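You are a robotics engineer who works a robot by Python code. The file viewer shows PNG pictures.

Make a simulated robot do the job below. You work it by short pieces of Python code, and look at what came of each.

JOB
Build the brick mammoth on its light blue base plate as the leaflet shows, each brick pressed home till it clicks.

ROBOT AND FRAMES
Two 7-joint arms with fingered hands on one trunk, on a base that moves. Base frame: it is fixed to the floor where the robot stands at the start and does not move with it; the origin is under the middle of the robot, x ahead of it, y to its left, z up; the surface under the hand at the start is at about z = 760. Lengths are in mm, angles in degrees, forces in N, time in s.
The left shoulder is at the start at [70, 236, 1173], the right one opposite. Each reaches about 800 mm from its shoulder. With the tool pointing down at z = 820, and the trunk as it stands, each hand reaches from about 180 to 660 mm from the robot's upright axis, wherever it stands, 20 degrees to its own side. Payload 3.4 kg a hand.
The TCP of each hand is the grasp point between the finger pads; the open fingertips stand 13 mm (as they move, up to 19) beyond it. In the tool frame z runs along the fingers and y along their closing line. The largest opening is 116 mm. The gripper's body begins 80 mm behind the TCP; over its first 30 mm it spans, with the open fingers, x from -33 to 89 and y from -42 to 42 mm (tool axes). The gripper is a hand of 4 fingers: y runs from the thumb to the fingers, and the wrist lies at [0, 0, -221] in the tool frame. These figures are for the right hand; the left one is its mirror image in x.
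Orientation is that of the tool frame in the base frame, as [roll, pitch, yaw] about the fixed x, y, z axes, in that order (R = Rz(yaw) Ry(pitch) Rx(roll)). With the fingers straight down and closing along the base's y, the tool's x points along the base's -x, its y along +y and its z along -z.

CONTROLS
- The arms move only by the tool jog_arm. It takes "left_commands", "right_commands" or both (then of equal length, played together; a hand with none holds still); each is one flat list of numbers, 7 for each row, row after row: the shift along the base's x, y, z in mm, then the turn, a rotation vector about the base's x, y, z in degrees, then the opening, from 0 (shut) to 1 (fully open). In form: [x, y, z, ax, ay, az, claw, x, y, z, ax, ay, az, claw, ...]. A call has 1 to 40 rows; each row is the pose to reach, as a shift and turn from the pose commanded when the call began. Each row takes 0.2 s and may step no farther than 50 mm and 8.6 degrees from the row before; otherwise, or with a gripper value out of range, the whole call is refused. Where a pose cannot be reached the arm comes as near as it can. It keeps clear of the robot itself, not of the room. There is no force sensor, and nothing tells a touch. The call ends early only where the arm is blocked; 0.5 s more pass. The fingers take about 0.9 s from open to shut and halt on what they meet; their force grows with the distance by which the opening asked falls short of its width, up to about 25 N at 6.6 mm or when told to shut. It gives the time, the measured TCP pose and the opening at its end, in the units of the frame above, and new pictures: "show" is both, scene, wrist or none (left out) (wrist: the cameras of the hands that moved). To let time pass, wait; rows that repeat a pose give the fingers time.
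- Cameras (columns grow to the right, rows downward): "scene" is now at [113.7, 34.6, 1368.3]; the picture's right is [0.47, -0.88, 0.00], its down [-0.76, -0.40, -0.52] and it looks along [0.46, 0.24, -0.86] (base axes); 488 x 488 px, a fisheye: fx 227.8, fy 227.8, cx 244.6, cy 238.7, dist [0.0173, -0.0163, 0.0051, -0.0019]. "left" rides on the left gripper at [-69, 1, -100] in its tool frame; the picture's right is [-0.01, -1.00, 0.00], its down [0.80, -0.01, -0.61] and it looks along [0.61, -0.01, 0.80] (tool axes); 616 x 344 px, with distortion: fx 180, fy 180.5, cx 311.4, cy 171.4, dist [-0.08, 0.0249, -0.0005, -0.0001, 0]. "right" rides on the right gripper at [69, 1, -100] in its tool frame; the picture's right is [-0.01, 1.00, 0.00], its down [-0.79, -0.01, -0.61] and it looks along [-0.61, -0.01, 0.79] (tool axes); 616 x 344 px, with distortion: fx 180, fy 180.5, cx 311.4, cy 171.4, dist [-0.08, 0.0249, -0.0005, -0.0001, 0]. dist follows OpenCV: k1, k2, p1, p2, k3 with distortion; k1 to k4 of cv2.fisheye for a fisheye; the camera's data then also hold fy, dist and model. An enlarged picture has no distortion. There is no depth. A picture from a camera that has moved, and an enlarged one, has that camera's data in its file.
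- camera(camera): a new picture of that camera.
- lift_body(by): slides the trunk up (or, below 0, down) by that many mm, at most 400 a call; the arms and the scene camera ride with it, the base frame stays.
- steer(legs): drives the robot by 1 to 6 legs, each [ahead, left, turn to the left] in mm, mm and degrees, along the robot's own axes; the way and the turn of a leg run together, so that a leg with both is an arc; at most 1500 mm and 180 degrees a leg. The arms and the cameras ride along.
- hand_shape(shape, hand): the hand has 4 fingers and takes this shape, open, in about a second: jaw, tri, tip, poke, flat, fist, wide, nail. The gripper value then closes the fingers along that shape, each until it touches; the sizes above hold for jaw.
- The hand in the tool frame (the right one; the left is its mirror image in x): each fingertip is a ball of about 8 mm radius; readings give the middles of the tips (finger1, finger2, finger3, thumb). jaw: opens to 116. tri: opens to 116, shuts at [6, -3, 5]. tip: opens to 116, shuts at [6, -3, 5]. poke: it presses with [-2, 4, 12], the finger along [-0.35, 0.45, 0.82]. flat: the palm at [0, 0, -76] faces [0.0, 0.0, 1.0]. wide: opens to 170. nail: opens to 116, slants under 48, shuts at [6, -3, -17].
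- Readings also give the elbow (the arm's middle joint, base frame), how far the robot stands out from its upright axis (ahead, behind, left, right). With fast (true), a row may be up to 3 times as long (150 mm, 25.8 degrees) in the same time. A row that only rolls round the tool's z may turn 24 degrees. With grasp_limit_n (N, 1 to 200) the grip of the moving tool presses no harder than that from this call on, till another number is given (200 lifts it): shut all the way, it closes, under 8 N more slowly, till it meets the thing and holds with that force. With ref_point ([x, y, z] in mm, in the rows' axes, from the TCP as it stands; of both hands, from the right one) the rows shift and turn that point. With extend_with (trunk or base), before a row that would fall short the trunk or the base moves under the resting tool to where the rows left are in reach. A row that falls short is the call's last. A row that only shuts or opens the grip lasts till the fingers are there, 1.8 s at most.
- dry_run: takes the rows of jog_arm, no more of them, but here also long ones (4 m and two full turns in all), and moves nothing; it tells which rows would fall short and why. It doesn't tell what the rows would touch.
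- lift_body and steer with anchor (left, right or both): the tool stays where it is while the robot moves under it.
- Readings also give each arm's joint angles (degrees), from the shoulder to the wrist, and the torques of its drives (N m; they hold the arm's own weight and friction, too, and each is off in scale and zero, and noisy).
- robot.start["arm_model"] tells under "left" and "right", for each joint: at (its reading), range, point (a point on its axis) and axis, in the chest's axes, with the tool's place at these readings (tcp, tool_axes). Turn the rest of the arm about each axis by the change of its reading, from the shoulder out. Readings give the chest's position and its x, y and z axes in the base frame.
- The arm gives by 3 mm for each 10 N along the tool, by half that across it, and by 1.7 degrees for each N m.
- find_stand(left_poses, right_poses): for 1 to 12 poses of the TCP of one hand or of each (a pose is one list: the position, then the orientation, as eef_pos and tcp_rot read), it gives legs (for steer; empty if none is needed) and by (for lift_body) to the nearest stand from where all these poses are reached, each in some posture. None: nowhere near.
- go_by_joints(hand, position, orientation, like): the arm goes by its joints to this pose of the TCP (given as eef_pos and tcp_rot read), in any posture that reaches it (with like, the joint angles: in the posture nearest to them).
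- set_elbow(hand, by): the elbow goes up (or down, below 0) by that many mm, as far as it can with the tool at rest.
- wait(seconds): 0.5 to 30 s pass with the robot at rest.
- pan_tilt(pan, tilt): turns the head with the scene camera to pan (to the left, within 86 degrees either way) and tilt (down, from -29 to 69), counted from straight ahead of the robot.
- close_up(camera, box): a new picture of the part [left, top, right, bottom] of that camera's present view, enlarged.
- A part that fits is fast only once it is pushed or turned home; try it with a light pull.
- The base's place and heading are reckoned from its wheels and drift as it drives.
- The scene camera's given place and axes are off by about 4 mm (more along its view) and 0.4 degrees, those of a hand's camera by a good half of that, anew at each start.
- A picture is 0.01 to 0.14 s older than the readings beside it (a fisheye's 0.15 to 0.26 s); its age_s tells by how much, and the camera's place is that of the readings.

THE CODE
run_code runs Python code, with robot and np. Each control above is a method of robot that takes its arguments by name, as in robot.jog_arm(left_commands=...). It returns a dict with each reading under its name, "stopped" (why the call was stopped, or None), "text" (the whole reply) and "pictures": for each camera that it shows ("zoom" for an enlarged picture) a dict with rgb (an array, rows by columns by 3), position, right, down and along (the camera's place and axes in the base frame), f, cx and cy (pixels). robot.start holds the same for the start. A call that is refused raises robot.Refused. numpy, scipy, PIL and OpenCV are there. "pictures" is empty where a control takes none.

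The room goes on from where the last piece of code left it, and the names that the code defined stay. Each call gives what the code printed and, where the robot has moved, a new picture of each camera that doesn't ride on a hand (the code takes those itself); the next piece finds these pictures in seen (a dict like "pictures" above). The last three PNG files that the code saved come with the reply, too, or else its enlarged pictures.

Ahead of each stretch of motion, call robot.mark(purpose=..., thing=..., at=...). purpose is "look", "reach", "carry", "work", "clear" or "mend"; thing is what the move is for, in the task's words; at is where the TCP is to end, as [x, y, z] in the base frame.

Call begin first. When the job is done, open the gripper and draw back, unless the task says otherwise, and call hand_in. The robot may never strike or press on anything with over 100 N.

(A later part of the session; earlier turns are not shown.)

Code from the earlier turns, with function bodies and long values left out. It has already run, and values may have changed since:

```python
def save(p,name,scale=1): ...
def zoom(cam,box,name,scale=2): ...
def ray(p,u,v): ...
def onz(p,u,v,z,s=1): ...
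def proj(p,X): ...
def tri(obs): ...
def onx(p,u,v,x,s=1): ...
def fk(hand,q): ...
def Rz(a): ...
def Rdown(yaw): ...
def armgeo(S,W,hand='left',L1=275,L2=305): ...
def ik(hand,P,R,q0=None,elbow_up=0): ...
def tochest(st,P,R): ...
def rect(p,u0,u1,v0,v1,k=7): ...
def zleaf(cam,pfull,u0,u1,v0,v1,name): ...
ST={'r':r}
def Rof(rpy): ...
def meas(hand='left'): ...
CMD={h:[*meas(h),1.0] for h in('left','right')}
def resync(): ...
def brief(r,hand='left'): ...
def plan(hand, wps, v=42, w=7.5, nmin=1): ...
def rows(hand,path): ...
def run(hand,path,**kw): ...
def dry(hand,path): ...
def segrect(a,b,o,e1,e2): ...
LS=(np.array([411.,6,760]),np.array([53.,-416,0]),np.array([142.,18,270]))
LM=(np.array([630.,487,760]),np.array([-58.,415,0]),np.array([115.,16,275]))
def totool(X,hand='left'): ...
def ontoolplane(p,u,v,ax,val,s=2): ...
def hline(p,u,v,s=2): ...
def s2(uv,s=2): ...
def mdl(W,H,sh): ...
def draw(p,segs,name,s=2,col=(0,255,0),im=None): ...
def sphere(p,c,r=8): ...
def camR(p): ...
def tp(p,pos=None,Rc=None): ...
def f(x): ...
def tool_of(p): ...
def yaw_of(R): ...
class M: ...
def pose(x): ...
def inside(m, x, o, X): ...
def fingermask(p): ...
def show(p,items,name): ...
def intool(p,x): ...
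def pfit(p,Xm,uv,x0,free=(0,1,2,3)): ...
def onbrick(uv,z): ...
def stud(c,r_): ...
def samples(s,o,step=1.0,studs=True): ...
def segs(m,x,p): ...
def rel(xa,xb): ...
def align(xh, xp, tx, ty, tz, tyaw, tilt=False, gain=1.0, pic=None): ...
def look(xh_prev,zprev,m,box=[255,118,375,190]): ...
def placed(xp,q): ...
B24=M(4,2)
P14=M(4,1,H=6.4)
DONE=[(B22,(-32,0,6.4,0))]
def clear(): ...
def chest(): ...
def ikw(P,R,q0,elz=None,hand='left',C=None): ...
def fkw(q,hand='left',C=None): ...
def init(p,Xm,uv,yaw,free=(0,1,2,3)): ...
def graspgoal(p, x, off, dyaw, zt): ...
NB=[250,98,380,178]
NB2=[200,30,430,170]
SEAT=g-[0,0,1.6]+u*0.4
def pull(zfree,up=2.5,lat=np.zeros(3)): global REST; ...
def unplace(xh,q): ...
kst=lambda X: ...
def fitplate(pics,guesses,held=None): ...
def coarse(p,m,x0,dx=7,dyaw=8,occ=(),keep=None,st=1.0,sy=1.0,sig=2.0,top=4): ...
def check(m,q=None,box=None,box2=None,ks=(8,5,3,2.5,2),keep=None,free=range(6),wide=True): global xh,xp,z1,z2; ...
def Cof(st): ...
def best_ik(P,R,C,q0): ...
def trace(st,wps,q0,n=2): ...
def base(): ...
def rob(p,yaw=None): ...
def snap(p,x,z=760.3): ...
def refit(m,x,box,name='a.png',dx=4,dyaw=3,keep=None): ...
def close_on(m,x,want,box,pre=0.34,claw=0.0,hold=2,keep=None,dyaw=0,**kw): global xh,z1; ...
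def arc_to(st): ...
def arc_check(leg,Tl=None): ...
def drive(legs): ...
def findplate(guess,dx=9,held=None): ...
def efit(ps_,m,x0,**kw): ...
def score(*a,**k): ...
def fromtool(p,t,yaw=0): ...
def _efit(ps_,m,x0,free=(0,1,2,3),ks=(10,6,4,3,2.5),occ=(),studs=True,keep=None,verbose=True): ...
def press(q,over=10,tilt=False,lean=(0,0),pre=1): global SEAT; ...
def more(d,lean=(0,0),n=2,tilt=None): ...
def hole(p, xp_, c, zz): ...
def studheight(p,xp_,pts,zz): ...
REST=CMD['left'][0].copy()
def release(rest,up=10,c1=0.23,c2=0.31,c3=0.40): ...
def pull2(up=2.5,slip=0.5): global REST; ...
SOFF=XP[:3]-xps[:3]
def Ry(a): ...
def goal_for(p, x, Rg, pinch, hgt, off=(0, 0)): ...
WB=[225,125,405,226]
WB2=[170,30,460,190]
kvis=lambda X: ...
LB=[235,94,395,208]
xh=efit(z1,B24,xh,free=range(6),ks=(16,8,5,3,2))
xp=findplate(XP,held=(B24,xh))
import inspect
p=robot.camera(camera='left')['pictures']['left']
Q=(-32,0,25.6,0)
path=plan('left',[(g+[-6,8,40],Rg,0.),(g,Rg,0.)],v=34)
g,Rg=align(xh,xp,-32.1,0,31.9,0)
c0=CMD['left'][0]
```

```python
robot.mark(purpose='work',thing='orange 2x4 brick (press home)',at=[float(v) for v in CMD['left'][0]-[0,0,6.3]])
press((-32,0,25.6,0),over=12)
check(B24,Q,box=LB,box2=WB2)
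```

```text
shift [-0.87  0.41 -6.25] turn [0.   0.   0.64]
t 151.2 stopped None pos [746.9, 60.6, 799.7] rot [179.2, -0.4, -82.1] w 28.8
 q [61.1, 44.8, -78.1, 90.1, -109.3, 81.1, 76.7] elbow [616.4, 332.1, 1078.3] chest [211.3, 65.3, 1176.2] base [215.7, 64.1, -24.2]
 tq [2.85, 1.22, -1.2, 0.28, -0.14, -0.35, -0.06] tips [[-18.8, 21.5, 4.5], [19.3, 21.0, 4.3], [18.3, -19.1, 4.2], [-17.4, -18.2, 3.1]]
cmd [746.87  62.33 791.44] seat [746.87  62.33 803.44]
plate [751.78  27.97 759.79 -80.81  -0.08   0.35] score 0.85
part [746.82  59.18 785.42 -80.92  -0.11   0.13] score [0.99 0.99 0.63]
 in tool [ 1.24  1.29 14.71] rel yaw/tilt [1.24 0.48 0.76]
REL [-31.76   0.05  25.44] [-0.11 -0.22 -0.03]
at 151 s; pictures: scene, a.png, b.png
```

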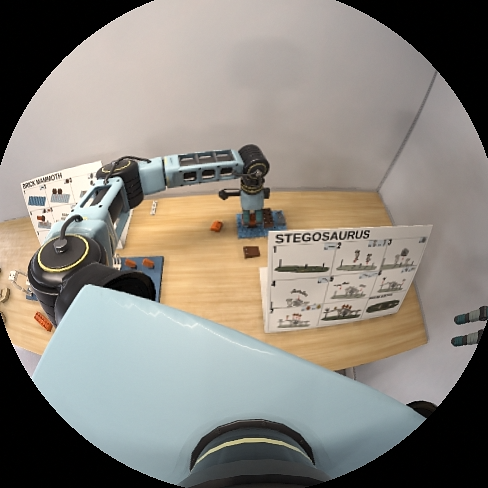

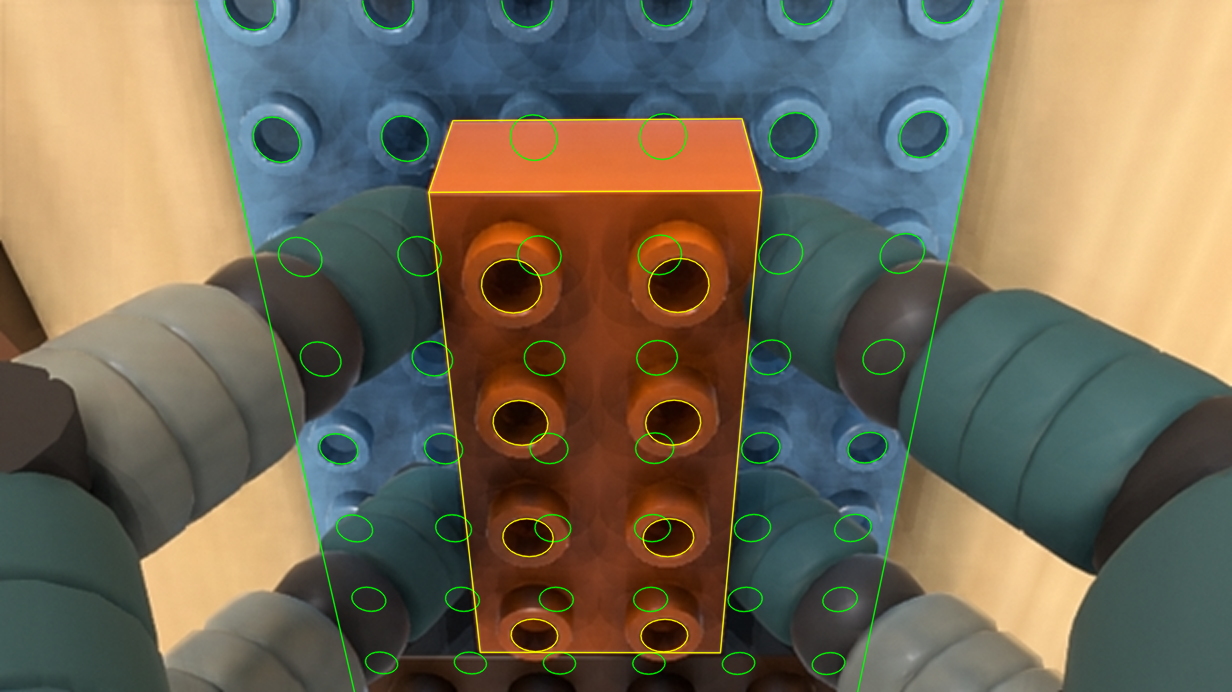

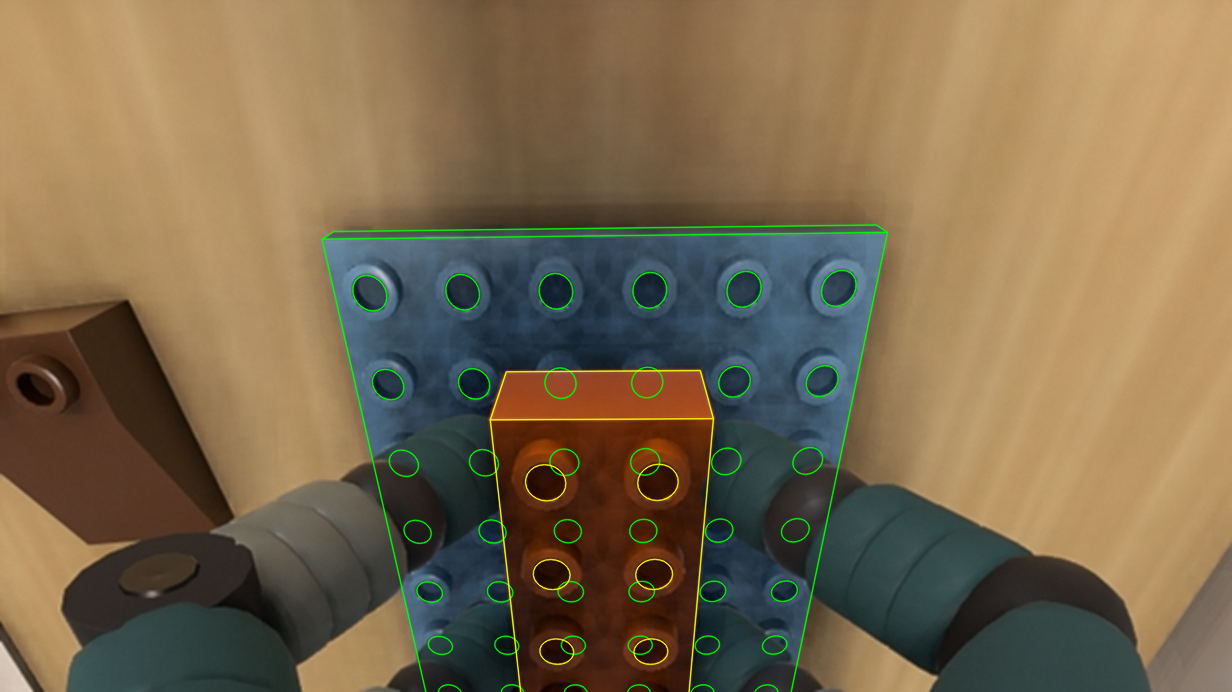

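```python
robot.mark(purpose='work',thing='orange 2x4 brick (light pull check)',at=[float(v) for v in SEAT+[0,0,2.5]])
pull2(up=3)
check(B24,Q,box=LB,box2=WB2)
```

```text
t 152.2 stopped None pos [748.5, 61.7, 806.0] rot [178.8, -0.1, -82.3] w 28.6
 q [61.6, 45.2, -77.8, 91.1, -108.8, 82.1, 77.0] elbow [620.8, 335.0, 1077.9] chest [214.0, 66.7, 1175.9] base [215.7, 64.0, -24.2]
 tq [11.84, 0.81, 5.05, 2.12, -0.03, 0.04, -0.01] tips [[-18.8, 21.5, 4.5], [19.3, 21.0, 4.3], [18.3, -19.1, 4.2], [-17.4, -18.2, 3.1]]
plate [751.68  28.   763.97 -81.02  -0.29   0.81] score 0.84
part [746.93  59.06 789.84 -81.15  -0.36   0.57] score [0.99 0.99 0.99]
 in tool [ 1.19  1.39 15.44] rel yaw/tilt [1.17 0.79 0.78]
REL [-31.78   0.03  25.43] [-0.12 -0.24 -0.07]
at 152 s; pictures: scene, a.png, b.png
```

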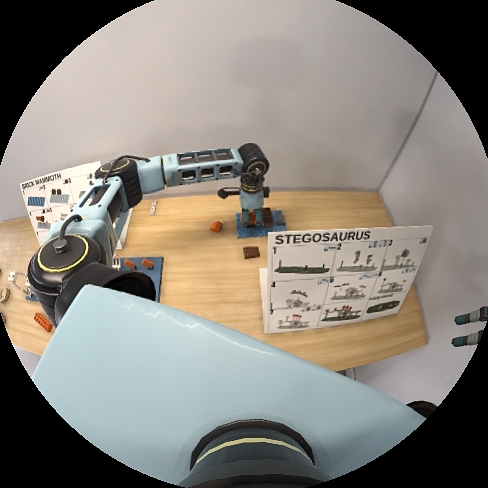

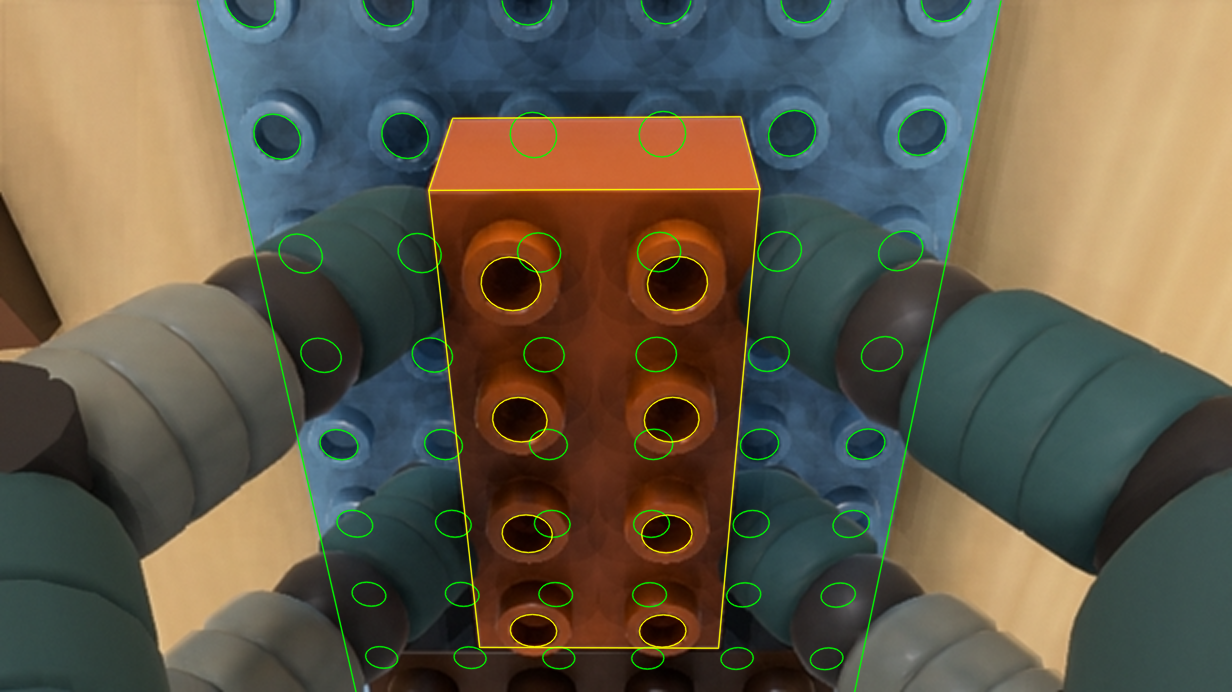

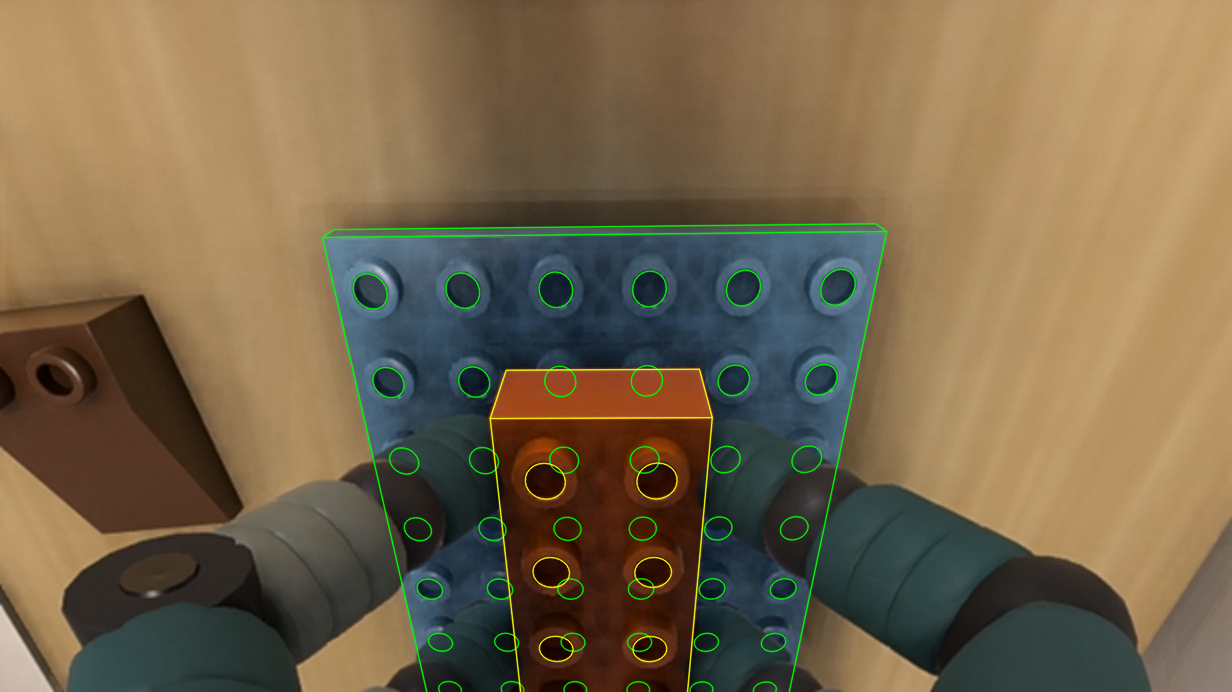

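```python
robot.mark(purpose='clear',thing='orange 2x4 brick',at=[float(v) for v in REST+[0,0,22]])
release(REST-[0,0,0.8],up=22)
DONE.append((B24,Q))
XP=findplate(xp)
print('LM',LM);print('LS',LS)
am=robot.start['arm_model']['left'];print([ (j['range']) for j in am['joints']] if 'joints' in am else am)
p=robot.camera(camera='scene')['pictures']['scene']
z=zoom('scene',[95,165,195,265],'c.png')
```

```text
t 153.8 stopped None pos [746.1, 61.3, 824.2] rot [178.8, -0.2, -82.3] w 46.4
 q [62.9, 46.0, -76.8, 92.7, -107.7, 84.2, 77.5] elbow [620.1, 337.1, 1088.5] chest [214.0, 66.8, 1176.0] base [215.7, 64.1, -24.2]
 tq [11.72, 1.17, 5.05, 1.7, 0.03, 0.04, -0.03] tips [[-18.9, 31.0, 4.3], [18.3, 30.7, 4.2], [18.9, -32.1, 3.9], [-18.0, -31.2, 3.4]]
plate [752.35  28.05 760.07 -81.17   0.     0.  ] score 0.99
LM (array([630., 487., 760.]), array([-58., 415.,   0.]), array([115.,  16., 275.]))
LS (array([411.,   6., 760.]), array([  53., -416.,    0.]), array([142.,  18., 270.]))
{'at': [-38.17, 86.35, 66.68, 122.47, -76.46, 115.33, -57.48], 'range': [[-66.0, 170.0], [-23.0, 147.0], [-147.0, 147.0], [2.0, 144.0], [-164.0, 164.0], [-115.0, 115.0], [-172.0, 172.0]], 'point': [[67.4, 167.1, 0.5], [67.4, 234.0, 0.7], [64.2, 315.9, -3.3], [81.8, 508.6, 1.1], [168.2, 486.3, 49.0], [325.2, 385.8, 137.5], [325.4, 385.9, 82.5]], 'axis': [[0.0, -1.0, -0.0018], [0.7875, 0.0011, -0.6163], [0.0393, -0.9981, 0.0484], [0.4797, -0.0236, -0.8771], [-0.7606, 0.4872, -0.4291], [0.5376, 0.8432, 0.0044], [-0.0035, -0.003, 1.0]], 'slides': [False, False, False, False, False, False, False], 'tcp': [326.0, 386.4, -83.9], 'tool_axes': [[-1.0, 0.0001, -0.0035], [0.0001, 1.0, 0.003], [0.0035, 0.003, -1.0]]}
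at 154 s; pictures: scene, b.png, c.png
```

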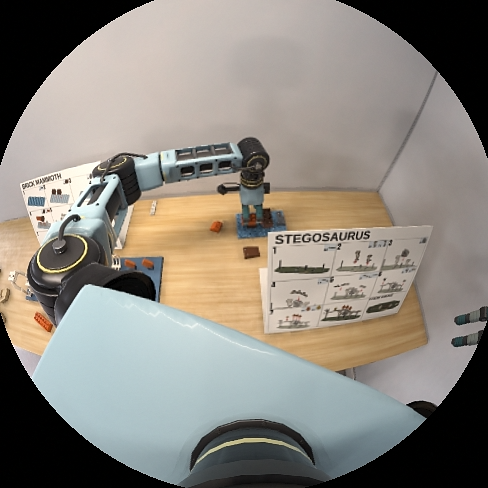

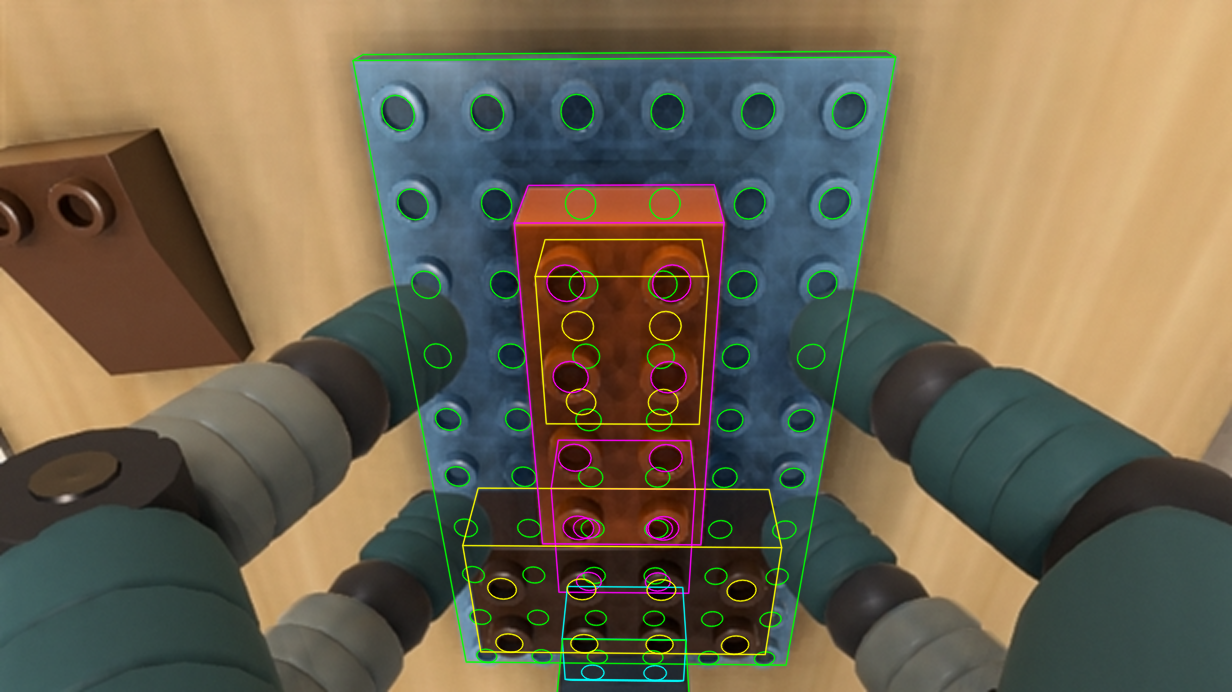

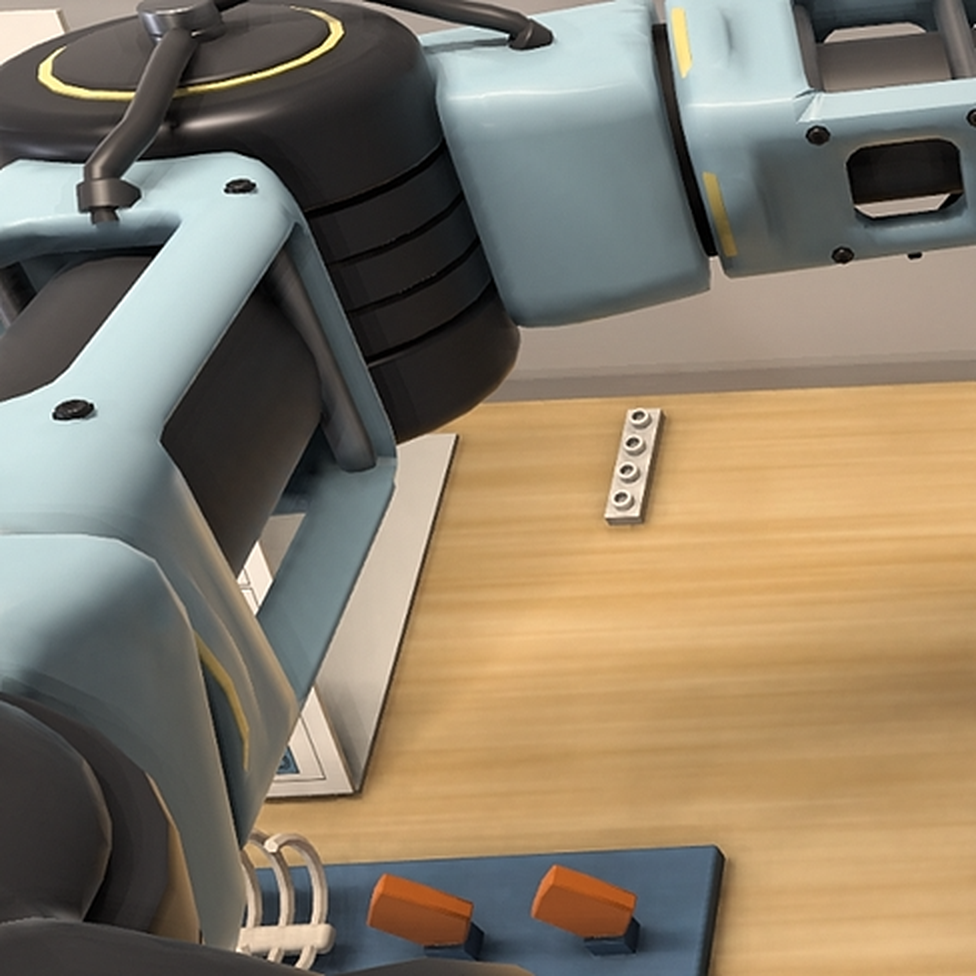

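```python
for n,(u,v,h) in dict(s1=(623,498,771),s4=(640,416,771),e1=(520,401,760),e2=(970,380,760),lf1=(459,434,761),lf2=(360,794,761),band1=(520,379,760),band2=(970,356,760)).items():
    print(n,onz(z,u,v,h))
```

```text
s1 [561.69 104.02 771.  ]
s4 [631.19  97.08 771.  ]
e1 [644.28 196.98 760.  ]
e2 [ 686.99 -172.12  760.  ]
lf1 [611.24 240.63 761.  ]
lf2 [354.8 254.3 761. ]
band1 [664.74 200.23 760.  ]
band2 [ 710.39 -174.84  760.  ]
at 154 s; pictures: none, as the robot has not moved
```

```python
print(z['rgb'].shape)
for n,(u,v,h) in dict(s1=(623,498,771),s4=(640,416,771),e1=(520,401,760),e2=(970,380,760),lf1=(459,434,761),lf2=(360,794,761),band1=(520,379,760),band2=(970,356,760)).items():
    print(n,onz(z,u,v,h,2))
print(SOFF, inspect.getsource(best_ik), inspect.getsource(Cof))
```

```text
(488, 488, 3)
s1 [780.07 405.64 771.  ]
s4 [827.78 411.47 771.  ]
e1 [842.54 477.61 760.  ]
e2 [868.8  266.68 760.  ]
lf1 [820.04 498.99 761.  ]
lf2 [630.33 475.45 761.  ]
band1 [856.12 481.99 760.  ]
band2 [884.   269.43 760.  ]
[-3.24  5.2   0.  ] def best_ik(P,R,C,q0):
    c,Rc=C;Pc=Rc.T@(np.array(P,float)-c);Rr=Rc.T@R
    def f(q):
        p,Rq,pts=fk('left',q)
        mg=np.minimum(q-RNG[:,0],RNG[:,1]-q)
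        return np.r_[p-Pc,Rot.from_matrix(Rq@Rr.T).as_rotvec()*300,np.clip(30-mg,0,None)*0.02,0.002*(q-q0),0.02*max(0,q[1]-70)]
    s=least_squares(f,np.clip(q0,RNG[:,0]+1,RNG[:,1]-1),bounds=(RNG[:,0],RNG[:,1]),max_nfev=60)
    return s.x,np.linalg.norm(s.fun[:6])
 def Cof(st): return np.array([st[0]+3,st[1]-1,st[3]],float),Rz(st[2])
at 154 s; pictures: none, as the robot has not moved
```

```python
pl=robot.camera(camera='left')['pictures']['left']
from PIL import Image
Image.fromarray(pl['rgb']).resize((1848,1032),Image.LANCZOS).save('l.png')
zs=zoom('scene',[205,130,305,250],'c.png')
```

```text
at 154 s; pictures: l.png, c.png
```

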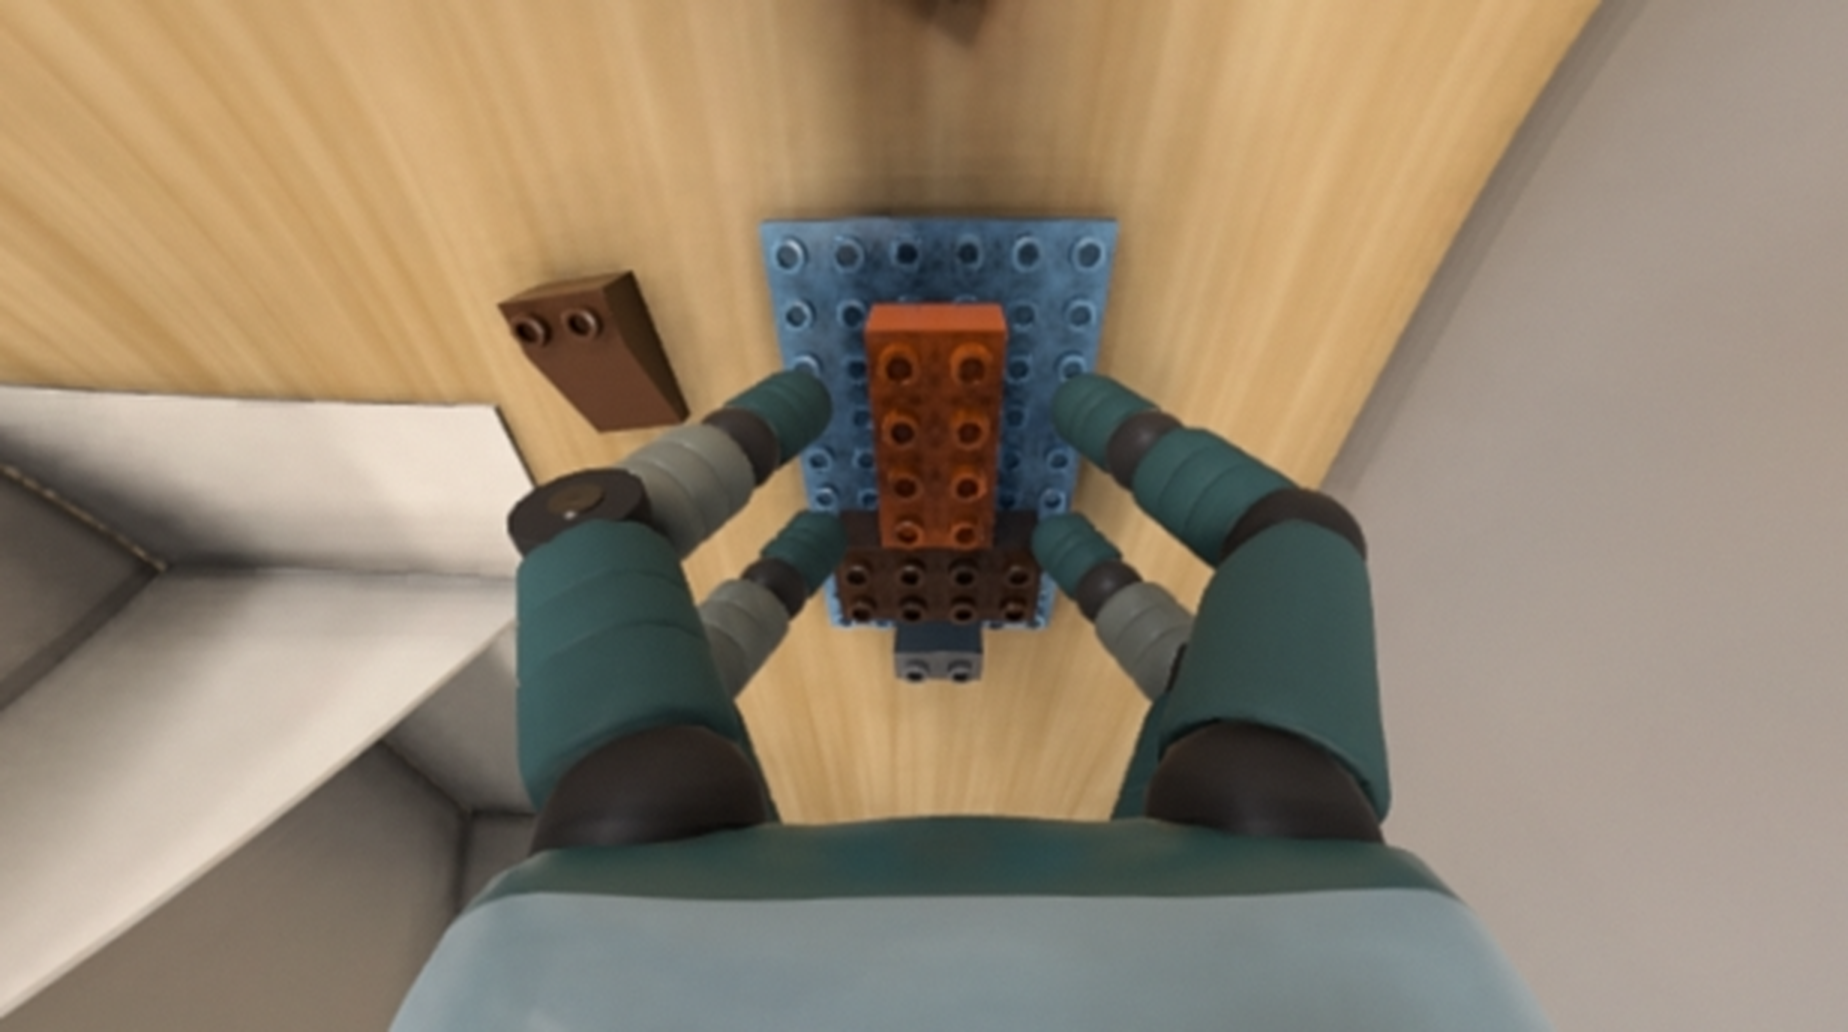

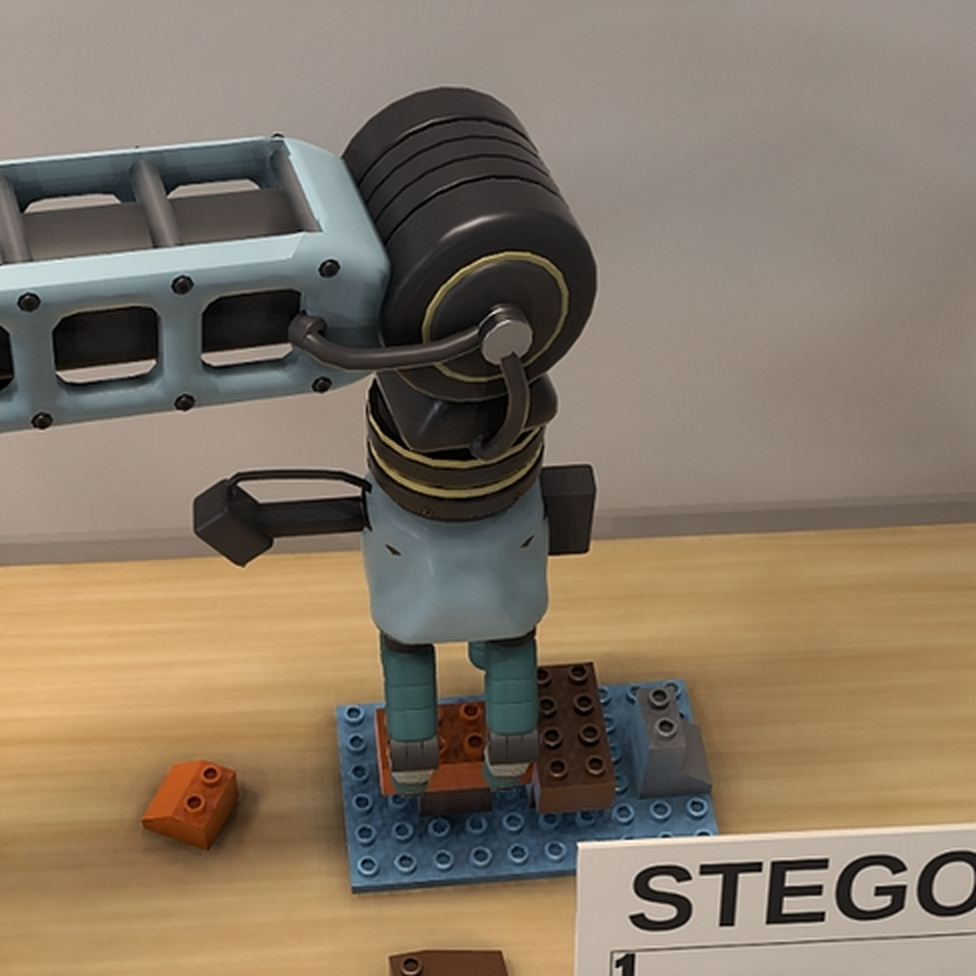

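```python
Pt,Rt=tool_of(pl)
def ontool(p,u,v,x,s=3):
    d=ray(p,np.array([(u+.5)/s-.5]),np.array([(v+.5)/s-.5]))[0]@Rt;o=(np.array(p['position'])-Pt)@Rt
    return o+d*(x-o[0])/d[0]
print('knuckle axle',ontool(pl,575,498,-28),'outer',ontool(pl,508,525,-28),ontool(pl,1367,555,-19))
print('distal joint',ontool(pl,745,450,-19),ontool(pl,1140,450,-19),'tip',ontool(pl,800,402,-19),ontool(pl,1085,405,-19))
# wall/table edge from the hand camera
for u,v in((1598,5),(1330,480),(1645,5),(1345,510)): print(onz(pl,u,v,760.3,3))
q0=np.array(ST['r']['left_joints'] if 'left_joints' in ST['r'] else [62.9,46,-76.8,92.7,-107.7,84.2,77.5])
st=(212,70,-25,1176)
for yaw in(-82,8,98):
    trace(st,[(800,400,880,yaw),(800,400,775,yaw)],q0+[0,0,0,0,0,0,-(yaw+82)])
trace(st,[(770,0,830,9),(720,0,830,9)],q0+[0,0,0,0,0,0,-90])
```

```text
knuckle axle [-28.    51.99 -42.25] outer [-28.    57.86 -48.34] [-19.   -63.06 -42.68]
distal joint [-19.    37.81 -14.08] [-19.   -36.84 -12.72] tip [-19.    31.55   6.34] [-19.   -30.48   6.27]
[879.4  170.44 760.3 ]
[896.39  45.16 760.3 ]
[888.81 170.96 760.3 ]
[910.6  33.4 760.3]
(212, 70, -25, 1176) S [ 374.98  252.59 1176.  ]
Traceback (most recent call last):
  File "code60", line 17, in trace
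    q,e=best_ik(P,Rdown(y),C,q);pts=fkw(q,C=C)[2]
        ~~~~~~~^^^^^^^^^^^^^^^^
  File "code60", line 10, in best_ik
    s=least_squares(f,np.clip(q0,RNG[:,0]+1,RNG[:,1]-1),bounds=(RNG[:,0],RNG[:,1]),max_nfev=60)
  File "code60", line 7, in f
    p,Rq,pts=fk('left',q)
             ~~^^^^^^^^^^
  File "code8", line 14, in fk
    m=am[hand]; R=np.eye(3); t=np.zeros(3); pts=[]
      ~~^^^^^^
KeyError: 'left'
at 154 s; pictures: none, as the robot has not moved
```

```python
am=robot.start['arm_model']
for yaw in(-82,8,98):
    trace(st,[(800,400,880,yaw),(800,400,775,yaw)],q0+[0,0,0,0,0,0,-(yaw+82)])
trace(st,[(770,0,830,9),(720,0,830,9)],q0+[0,0,0,0,0,0,-90])
print(ST['r'].keys())
```

```text
(212, 70, -25, 1176) S [ 374.98  252.59 1176.  ]
   (800, 400, 880, -82) err 0.0 [ 62.  90. -76.  88. -89.  77.  31.] el [ 516.  488. 1170.] LS 443 LM 117
   (800, 400, 775, -82) err 0.0 [  15.   77.  -34.   78. -100.   70.   28.] el [ 525.  472. 1107.] LS 427 LM 84
(212, 70, -25, 1176) S [ 374.98  252.59 1176.  ]
   (800, 400, 880, 8) err 23.3 [ -48.  147.  -34.   85. -164.  -41. -115.] el [ 607.  323. 1306.] LS 406 LM 112
   (800, 400, 775, 8) err 2.2 [ -66.  144.  -23.   79. -164.  -32. -112.] el [ 634.  317. 1241.] LS 368 LM 118
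(212, 70, -25, 1176) S [ 374.98  252.59 1176.  ]
   (800, 400, 880, 98) err 0.0 [  62.   90.  -76.   88.  -89.   77. -149.] el [ 516.  488. 1170.] LS 443 LM 117
   (800, 400, 775, 98) err 0.0 [  16.   77.  -35.   78.  -99.   69. -152.] el [ 526.  472. 1108.] LS 427 LM 84
(212, 70, -25, 1176) S [ 374.98  252.59 1176.  ]
   (770, 0, 830, 9) err 48.4 [  98.   31. -124.   91.  -90.   60. -172.] el [ 649.  258. 1195.] LS 161 LM 308
   (720, 0, 830, 9) err 20.8 [  96.   33. -120.   96.  -90.   63. -172.] el [ 649.  266. 1189.] LS 143 LM 298
dict_keys(['stopped', 'text', 'time_s', 'left_eef_pos', 'left_tcp_rot', 'left_width', 'left_shape', 'left_fingertips', 'left_joint angles', 'left_joint torques', 'left_elbow', 'right_eef_pos', 'right_tcp_rot', 'right_width', 'right_shape', 'right_fingertips', 'right_joint angles', 'right_joint torques', 'right_elbow', "left joints allow a turn about the tool's z of", 'trunk travel left (down, up)', 'robot x, y, heading', 'stands out', 'chest position', 'chest axes', 'head pan, tilt', 'pictures'])
at 154 s; pictures: none, as the robot has not moved
```

```python
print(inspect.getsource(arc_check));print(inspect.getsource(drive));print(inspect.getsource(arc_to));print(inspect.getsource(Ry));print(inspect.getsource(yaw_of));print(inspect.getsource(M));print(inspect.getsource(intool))
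def Rl(yaw,p): return Rdown(yaw)@Ry(p)
def trace2(st,wps,q0,n=4):
    C=Cof(st);q=np.array(q0,float);print(st,'S',C[0]+C[1]@[67.4,234,0])
    for i in range(len(wps)):
        for t in ([1] if i==0 else np.arange(1,n+1)/n):
            w=np.array(wps[max(i-1,0)],float)*(1-t)+np.array(wps[i],float)*t
            q,e=best_ik(w[:3],Rl(w[3],w[4]),C,q);pts=fkw(q,C=C)[2]
        print('  ',wps[i],'err %.1f'%e,q.round(0),'el',pts[3].round(0),'wr',pts[5].round(0),'LS %.0f LM %.0f'%(segrect(pts[3],pts[5],*LS),segrect(pts[3],pts[5],*LM)))
    return q
qn=np.array(ST['r']['left_joint angles'])
for h in(0,5,10):
    trace2((212,70,h,1176),[(690,330,900,-20,0),(790,405,830,8,16),(812,413,775,8,16)],[60,50,-75,90,-100,80,100])
trace2((212,70,-25,1176),[(720,80,900,-140,8),(779,8,850,-261,16),(779,8,815,-261,16),(732,0,815,-261,16)],[60,50,-75,90,-100,80,20])
```

```text
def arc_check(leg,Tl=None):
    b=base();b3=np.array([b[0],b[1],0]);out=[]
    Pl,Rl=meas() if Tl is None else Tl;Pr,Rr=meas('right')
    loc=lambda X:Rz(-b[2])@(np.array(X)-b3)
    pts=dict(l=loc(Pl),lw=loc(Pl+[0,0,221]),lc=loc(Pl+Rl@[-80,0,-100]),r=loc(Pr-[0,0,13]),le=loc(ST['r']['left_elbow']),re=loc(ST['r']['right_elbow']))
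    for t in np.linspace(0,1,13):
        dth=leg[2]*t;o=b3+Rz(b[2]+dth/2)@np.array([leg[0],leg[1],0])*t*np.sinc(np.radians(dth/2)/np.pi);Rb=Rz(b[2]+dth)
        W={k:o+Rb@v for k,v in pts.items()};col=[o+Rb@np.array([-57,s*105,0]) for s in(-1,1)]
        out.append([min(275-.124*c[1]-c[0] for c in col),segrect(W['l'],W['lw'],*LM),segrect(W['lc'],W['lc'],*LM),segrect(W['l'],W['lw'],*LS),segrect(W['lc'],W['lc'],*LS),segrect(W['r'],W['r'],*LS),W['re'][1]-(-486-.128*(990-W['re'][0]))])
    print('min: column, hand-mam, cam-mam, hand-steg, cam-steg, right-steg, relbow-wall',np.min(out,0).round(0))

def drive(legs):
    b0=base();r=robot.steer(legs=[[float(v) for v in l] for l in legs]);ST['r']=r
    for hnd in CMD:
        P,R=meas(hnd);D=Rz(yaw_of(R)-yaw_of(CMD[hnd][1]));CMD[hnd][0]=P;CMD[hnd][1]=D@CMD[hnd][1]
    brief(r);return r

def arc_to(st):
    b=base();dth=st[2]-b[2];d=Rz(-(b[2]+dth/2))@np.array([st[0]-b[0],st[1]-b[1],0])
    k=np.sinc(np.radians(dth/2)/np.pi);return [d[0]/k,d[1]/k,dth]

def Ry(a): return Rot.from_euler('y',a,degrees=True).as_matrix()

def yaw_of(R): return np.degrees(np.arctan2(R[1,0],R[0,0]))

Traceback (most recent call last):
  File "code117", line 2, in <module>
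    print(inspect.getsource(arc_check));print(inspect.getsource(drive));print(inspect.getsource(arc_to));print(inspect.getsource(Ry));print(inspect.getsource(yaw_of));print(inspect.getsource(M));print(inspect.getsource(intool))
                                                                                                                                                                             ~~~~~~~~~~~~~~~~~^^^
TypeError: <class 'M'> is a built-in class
at 154 s; pictures: none, as the robot has not moved
```

```python
print(vars(P14).keys())
def Rlean(yaw,p): return Rdown(yaw)@Ry(p)
def trace2(st,wps,q0,n=4):
    C=Cof(st);q=np.array(q0,float);print(st,'S',C[0]+C[1]@[67.4,234,0])
    for i in range(len(wps)):
        for t in ([1] if i==0 else np.arange(1,n+1)/n):
            w=np.array(wps[max(i-1,0)],float)*(1-t)+np.array(wps[i],float)*t
            q,e=best_ik(w[:3],Rlean(w[3],w[4]),C,q);pts=fkw(q,C=C)[2]
        print('  ',wps[i],'err %.1f'%e,q.round(0),'el',pts[3].round(0),'wr',pts[5].round(0),'LS %.0f LM %.0f'%(segrect(pts[3],pts[5],*LS),segrect(pts[3],pts[5],*LM)))
    return q
for h in(0,5,10):
    trace2((212,70,h,1176),[(690,330,900,-20,0),(790,405,830,8,16),(812,413,775,8,16)],[60,50,-75,90,-100,80,100])
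_=trace2((212,70,-25,1176),[(720,80,900,-140,8),(779,8,850,-261,16),(779,8,815,-261,16),(732,0,815,-261,16)],[60,50,-75,90,-100,80,20])
```

```text
dict_keys(['a', 'b', 'H', 'V', 'F', 'N', 'E', 'studs'])
(212, 70, 0, 1176) S [ 282.4  303.  1176. ]
   (690, 330, 900, -20, 0) err 0.0 [ 79.  57. -87. 101. -96.  86. 114.] el [ 451.  518. 1147.] wr [ 690.  330. 1121.] LS 348 LM 193
   (790, 405, 830, 8, 16) err 0.0 [  72.   54.  -88.   81. -109.   63.  129.] el [ 457.  508. 1120.] wr [ 730.  397. 1043.] LS 412 LM 105
   (812, 413, 775, 8, 16) err 0.0 [  67.   46.  -88.   66. -108.   56.  123.] el [ 477.  480. 1096.] wr [752. 405. 988.] LS 420 LM 87
(212, 70, 5, 1176) S [ 261.75  307.98 1176.  ]
   (690, 330, 900, -20, 0) err 0.0 [ 81.  48. -88.  95. -96.  86. 112.] el [ 446.  510. 1147.] wr [ 690.  330. 1121.] LS 348 LM 195
   (790, 405, 830, 8, 16) err 0.0 [  73.   45.  -89.   74. -108.   64.  127.] el [ 452.  498. 1117.] wr [ 730.  397. 1043.] LS 411 LM 106
   (812, 413, 775, 8, 16) err 0.0 [  69.   36.  -89.   57. -107.   57.  119.] el [ 471.  464. 1091.] wr [752. 405. 988.] LS 414 LM 89
(212, 70, 10, 1176) S [ 240.74  311.15 1176.  ]
   (690, 330, 900, -20, 0) err 0.0 [ 82.  39. -89.  89. -96.  86. 109.] el [ 438.  500. 1147.] wr [ 690.  330. 1121.] LS 348 LM 196
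   (790, 405, 830, 8, 16) err 0.0 [  75.   35.  -90.   67. -107.   64.  124.] el [ 446.  483. 1114.] wr [ 730.  397. 1043.] LS 409 LM 107
   (812, 413, 775, 8, 16) err 0.0 [  70.   25.  -89.   47. -105.   57.  114.] el [ 466.  441. 1087.] wr [752. 405. 988.] LS 403 LM 92
(212, 70, -25, 1176) S [ 374.98  252.59 1176.  ]
   (720, 80, 900, -140, 8) err 0.0 [ 74.  57. -80. 103. -92.  85.  20.] el [ 617.  377. 1133.] wr [ 744.  100. 1119.] LS 224 LM 205
   (779, 8, 850, -261, 16) err 0.0 [  89.   19. -113.   61.  -83.   85. -105.] el [ 644.  197. 1163.] wr [ 789.  -52. 1063.] LS 189 LM 347
   (779, 8, 815, -261, 16) err 0.0 [  85.   17. -114.   57.  -84.   82. -106.] el [ 640.  187. 1144.] wr [ 789.  -52. 1028.] LS 175 LM 350
   (732, 0, 815, -261, 16) err 0.0 [  87.   19. -115.   71.  -85.   81.  -95.] el [ 644.  200. 1153.] wr [ 742.  -60. 1028.] LS 158 LM 340
at 154 s; pictures: none, as the robot has not moved
```

```python
g=np.array([735,105,900.])
robot.mark(purpose='reach',thing='first white 1x4 plate (tusk)',at=[812,413,778])
c0=CMD['left'][0]
path=plan('left',[(c0+[0,2,25],Rlean(-78,1),0.36),(g,Rlean(-42,8),0.27)],v=30)
dry('left',path);run('left',path)
leg=[0,0,24.2];arc_check(leg)
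```

```text
7 rows: every row is in reach
left fingertips at the last pose, as now bent (base frame): [[700.0, 93.0, 893.0], [728.0, 68.0, 899.0], [770.0, 114.0, 899.0], [742.0, 139.0, 894.0]]
t 155.7 stopped None pos [734.2, 105.1, 899.5] rot [-179.8, -8.2, -42.3] w 31.0
 q [63.3, 62.9, -69.9, 113.9, -106.8, 84.1, 121.1] elbow [594.5, 405.0, 1119.9] chest [214.3, 67.6, 1178.0] base [215.7, 64.0, -24.2]
 tq [8.94, 2.6, 4.77, 1.84, -0.09, -0.07, 0.03] tips [[-19.1, 24.1, 5.5], [18.8, 23.9, 4.8], [18.6, -24.1, 4.2], [-17.8, -24.2, 5.9]]
min: column, hand-mam, cam-mam, hand-steg, cam-steg, right-steg, relbow-wall [ 46. 181. 202. 199. 187. 138. 131.]
at 156 s; pictures: scene
```

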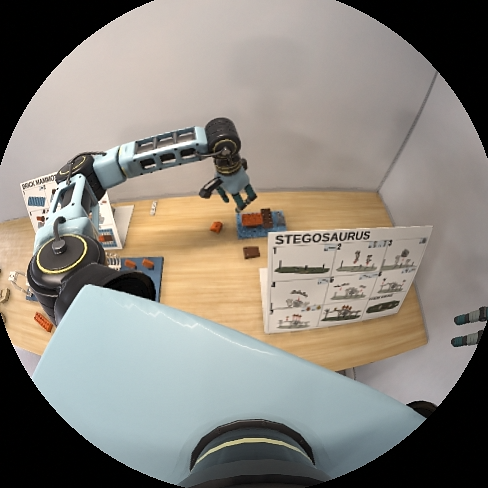

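```python
drive([leg])
g=np.array([803,413,822.])
c0=CMD['left'][0]
path=plan('left',[((c0+g)/2+[5,0,12],Rlean(-5,13),0.27),(g,Rlean(7,16),0.27)],v=34)
dry('left',path)
pl=robot.camera(camera='left')['pictures']['left'];Image.fromarray(pl['rgb']).resize((1232,688),Image.LANCZOS).save('l.png')
zs=zoom('scene',[180,150,280,250],'c.png')
```

```text
t 157.5 stopped None pos [671.4, 319.0, 898.0] rot [-179.9, -8.2, -17.7] w 31.0
 q [63.3, 63.0, -69.9, 113.9, -106.8, 84.1, 120.9] elbow [417.0, 536.5, 1117.1] chest [214.5, 67.9, 1178.0] base [214.8, 65.9, 0.4]
 tq [9.6, 1.48, 4.9, 1.12, -0.15, -0.07, -0.01] tips [[-19.1, 24.1, 5.5], [18.8, 23.9, 4.8], [18.6, -24.1, 4.2], [-17.8, -24.2, 5.9]]
6 rows: every row is in reach
left fingertips at the last pose, as now bent (base frame): [[789.0, 386.0, 812.0], [825.0, 391.0, 823.0], [819.0, 438.0, 824.0], [784.0, 434.0, 813.0]]
at 158 s; pictures: scene, l.png, c.png
```

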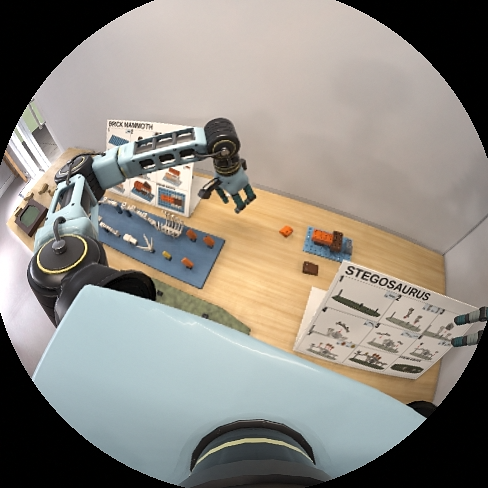

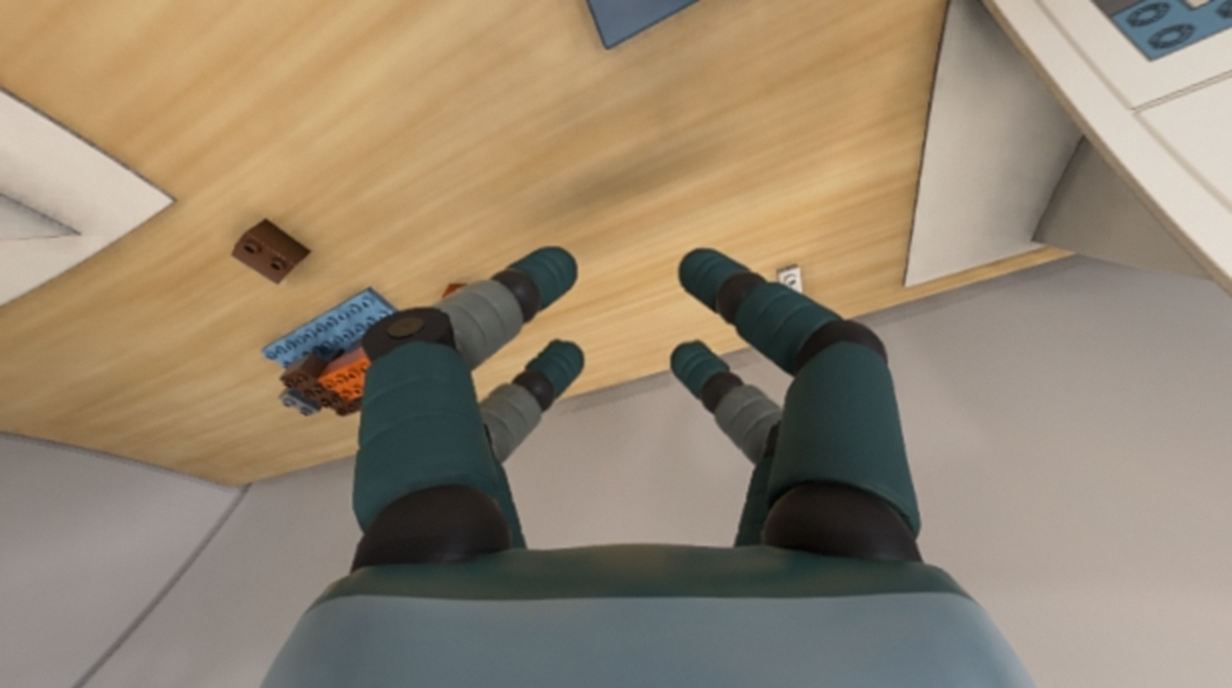

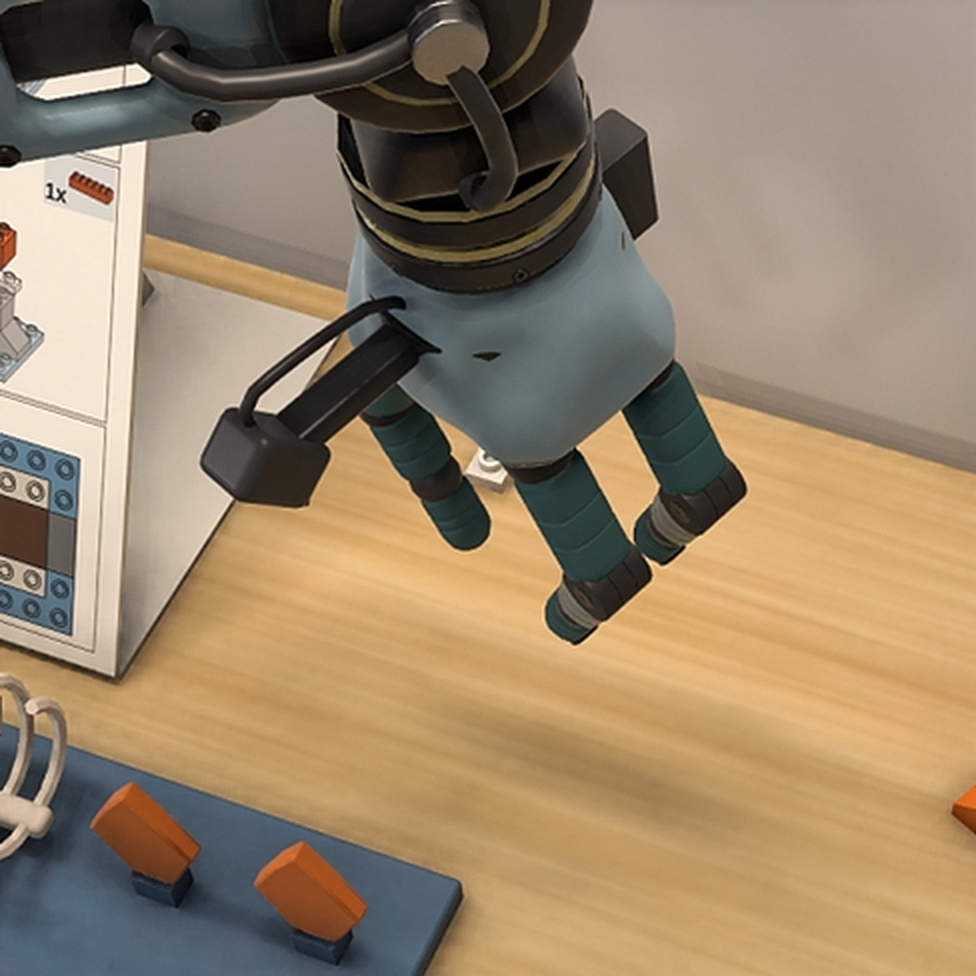

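```python
print(onz(pl,788,267,766,2),onz(pl,905,286,761,2),onz(pl,948,0,761,2))
run('left',path);clear()
x=np.array([803,413,760.3,7,0,0.])
z1=zoom('left',[240,90,390,220],'a.png')
c=[efit(z1,P14,g_,ks=(10,6,4,3,2),verbose=False) for g_ in coarse(z1,P14,x,dx=9,dyaw=6,top=3)]
sc=[score(z1,P14,a) for a in c];x=c[int(np.argmax(sc))];print(x,sc);intool(z1,x);show(z1,[(P14,x)],'a.png')
```

```text
[767.52 414.26 766.  ] [817.28 509.4  761.  ] [638.47 487.47 761.  ]
t 159.4 stopped None pos [803.7, 412.0, 824.0] rot [-179.9, -16.0, 7.1] w 30.9
 q [60.0, 50.0, -69.6, 75.8, -116.1, 68.7, 122.5] elbow [456.3, 494.8, 1086.7] chest [215.1, 66.6, 1176.4] base [214.8, 65.9, 0.4]
 tq [11.4, 3.01, 4.41, 2.29, -0.2, -0.27, 0.02] tips [[-19.1, 24.1, 5.5], [18.8, 23.9, 4.8], [18.6, -24.1, 4.2], [-17.8, -24.2, 5.9]]
 clearance (axis) steg fore 420 upper 414 hand 425 | mam fore 94 upper 285 hand 98
[800.88 419.77 762.02   6.29   0.     0.  ] [np.float64(0.9662597507707147), np.float64(0.9662249144519982), np.float64(0.9663286844427782)]
 in tool [-20.2   -6.29  58.04] rel yaw/tilt [-0.63 15.96 -0.17]
at 159 s; pictures: scene, a.png
```

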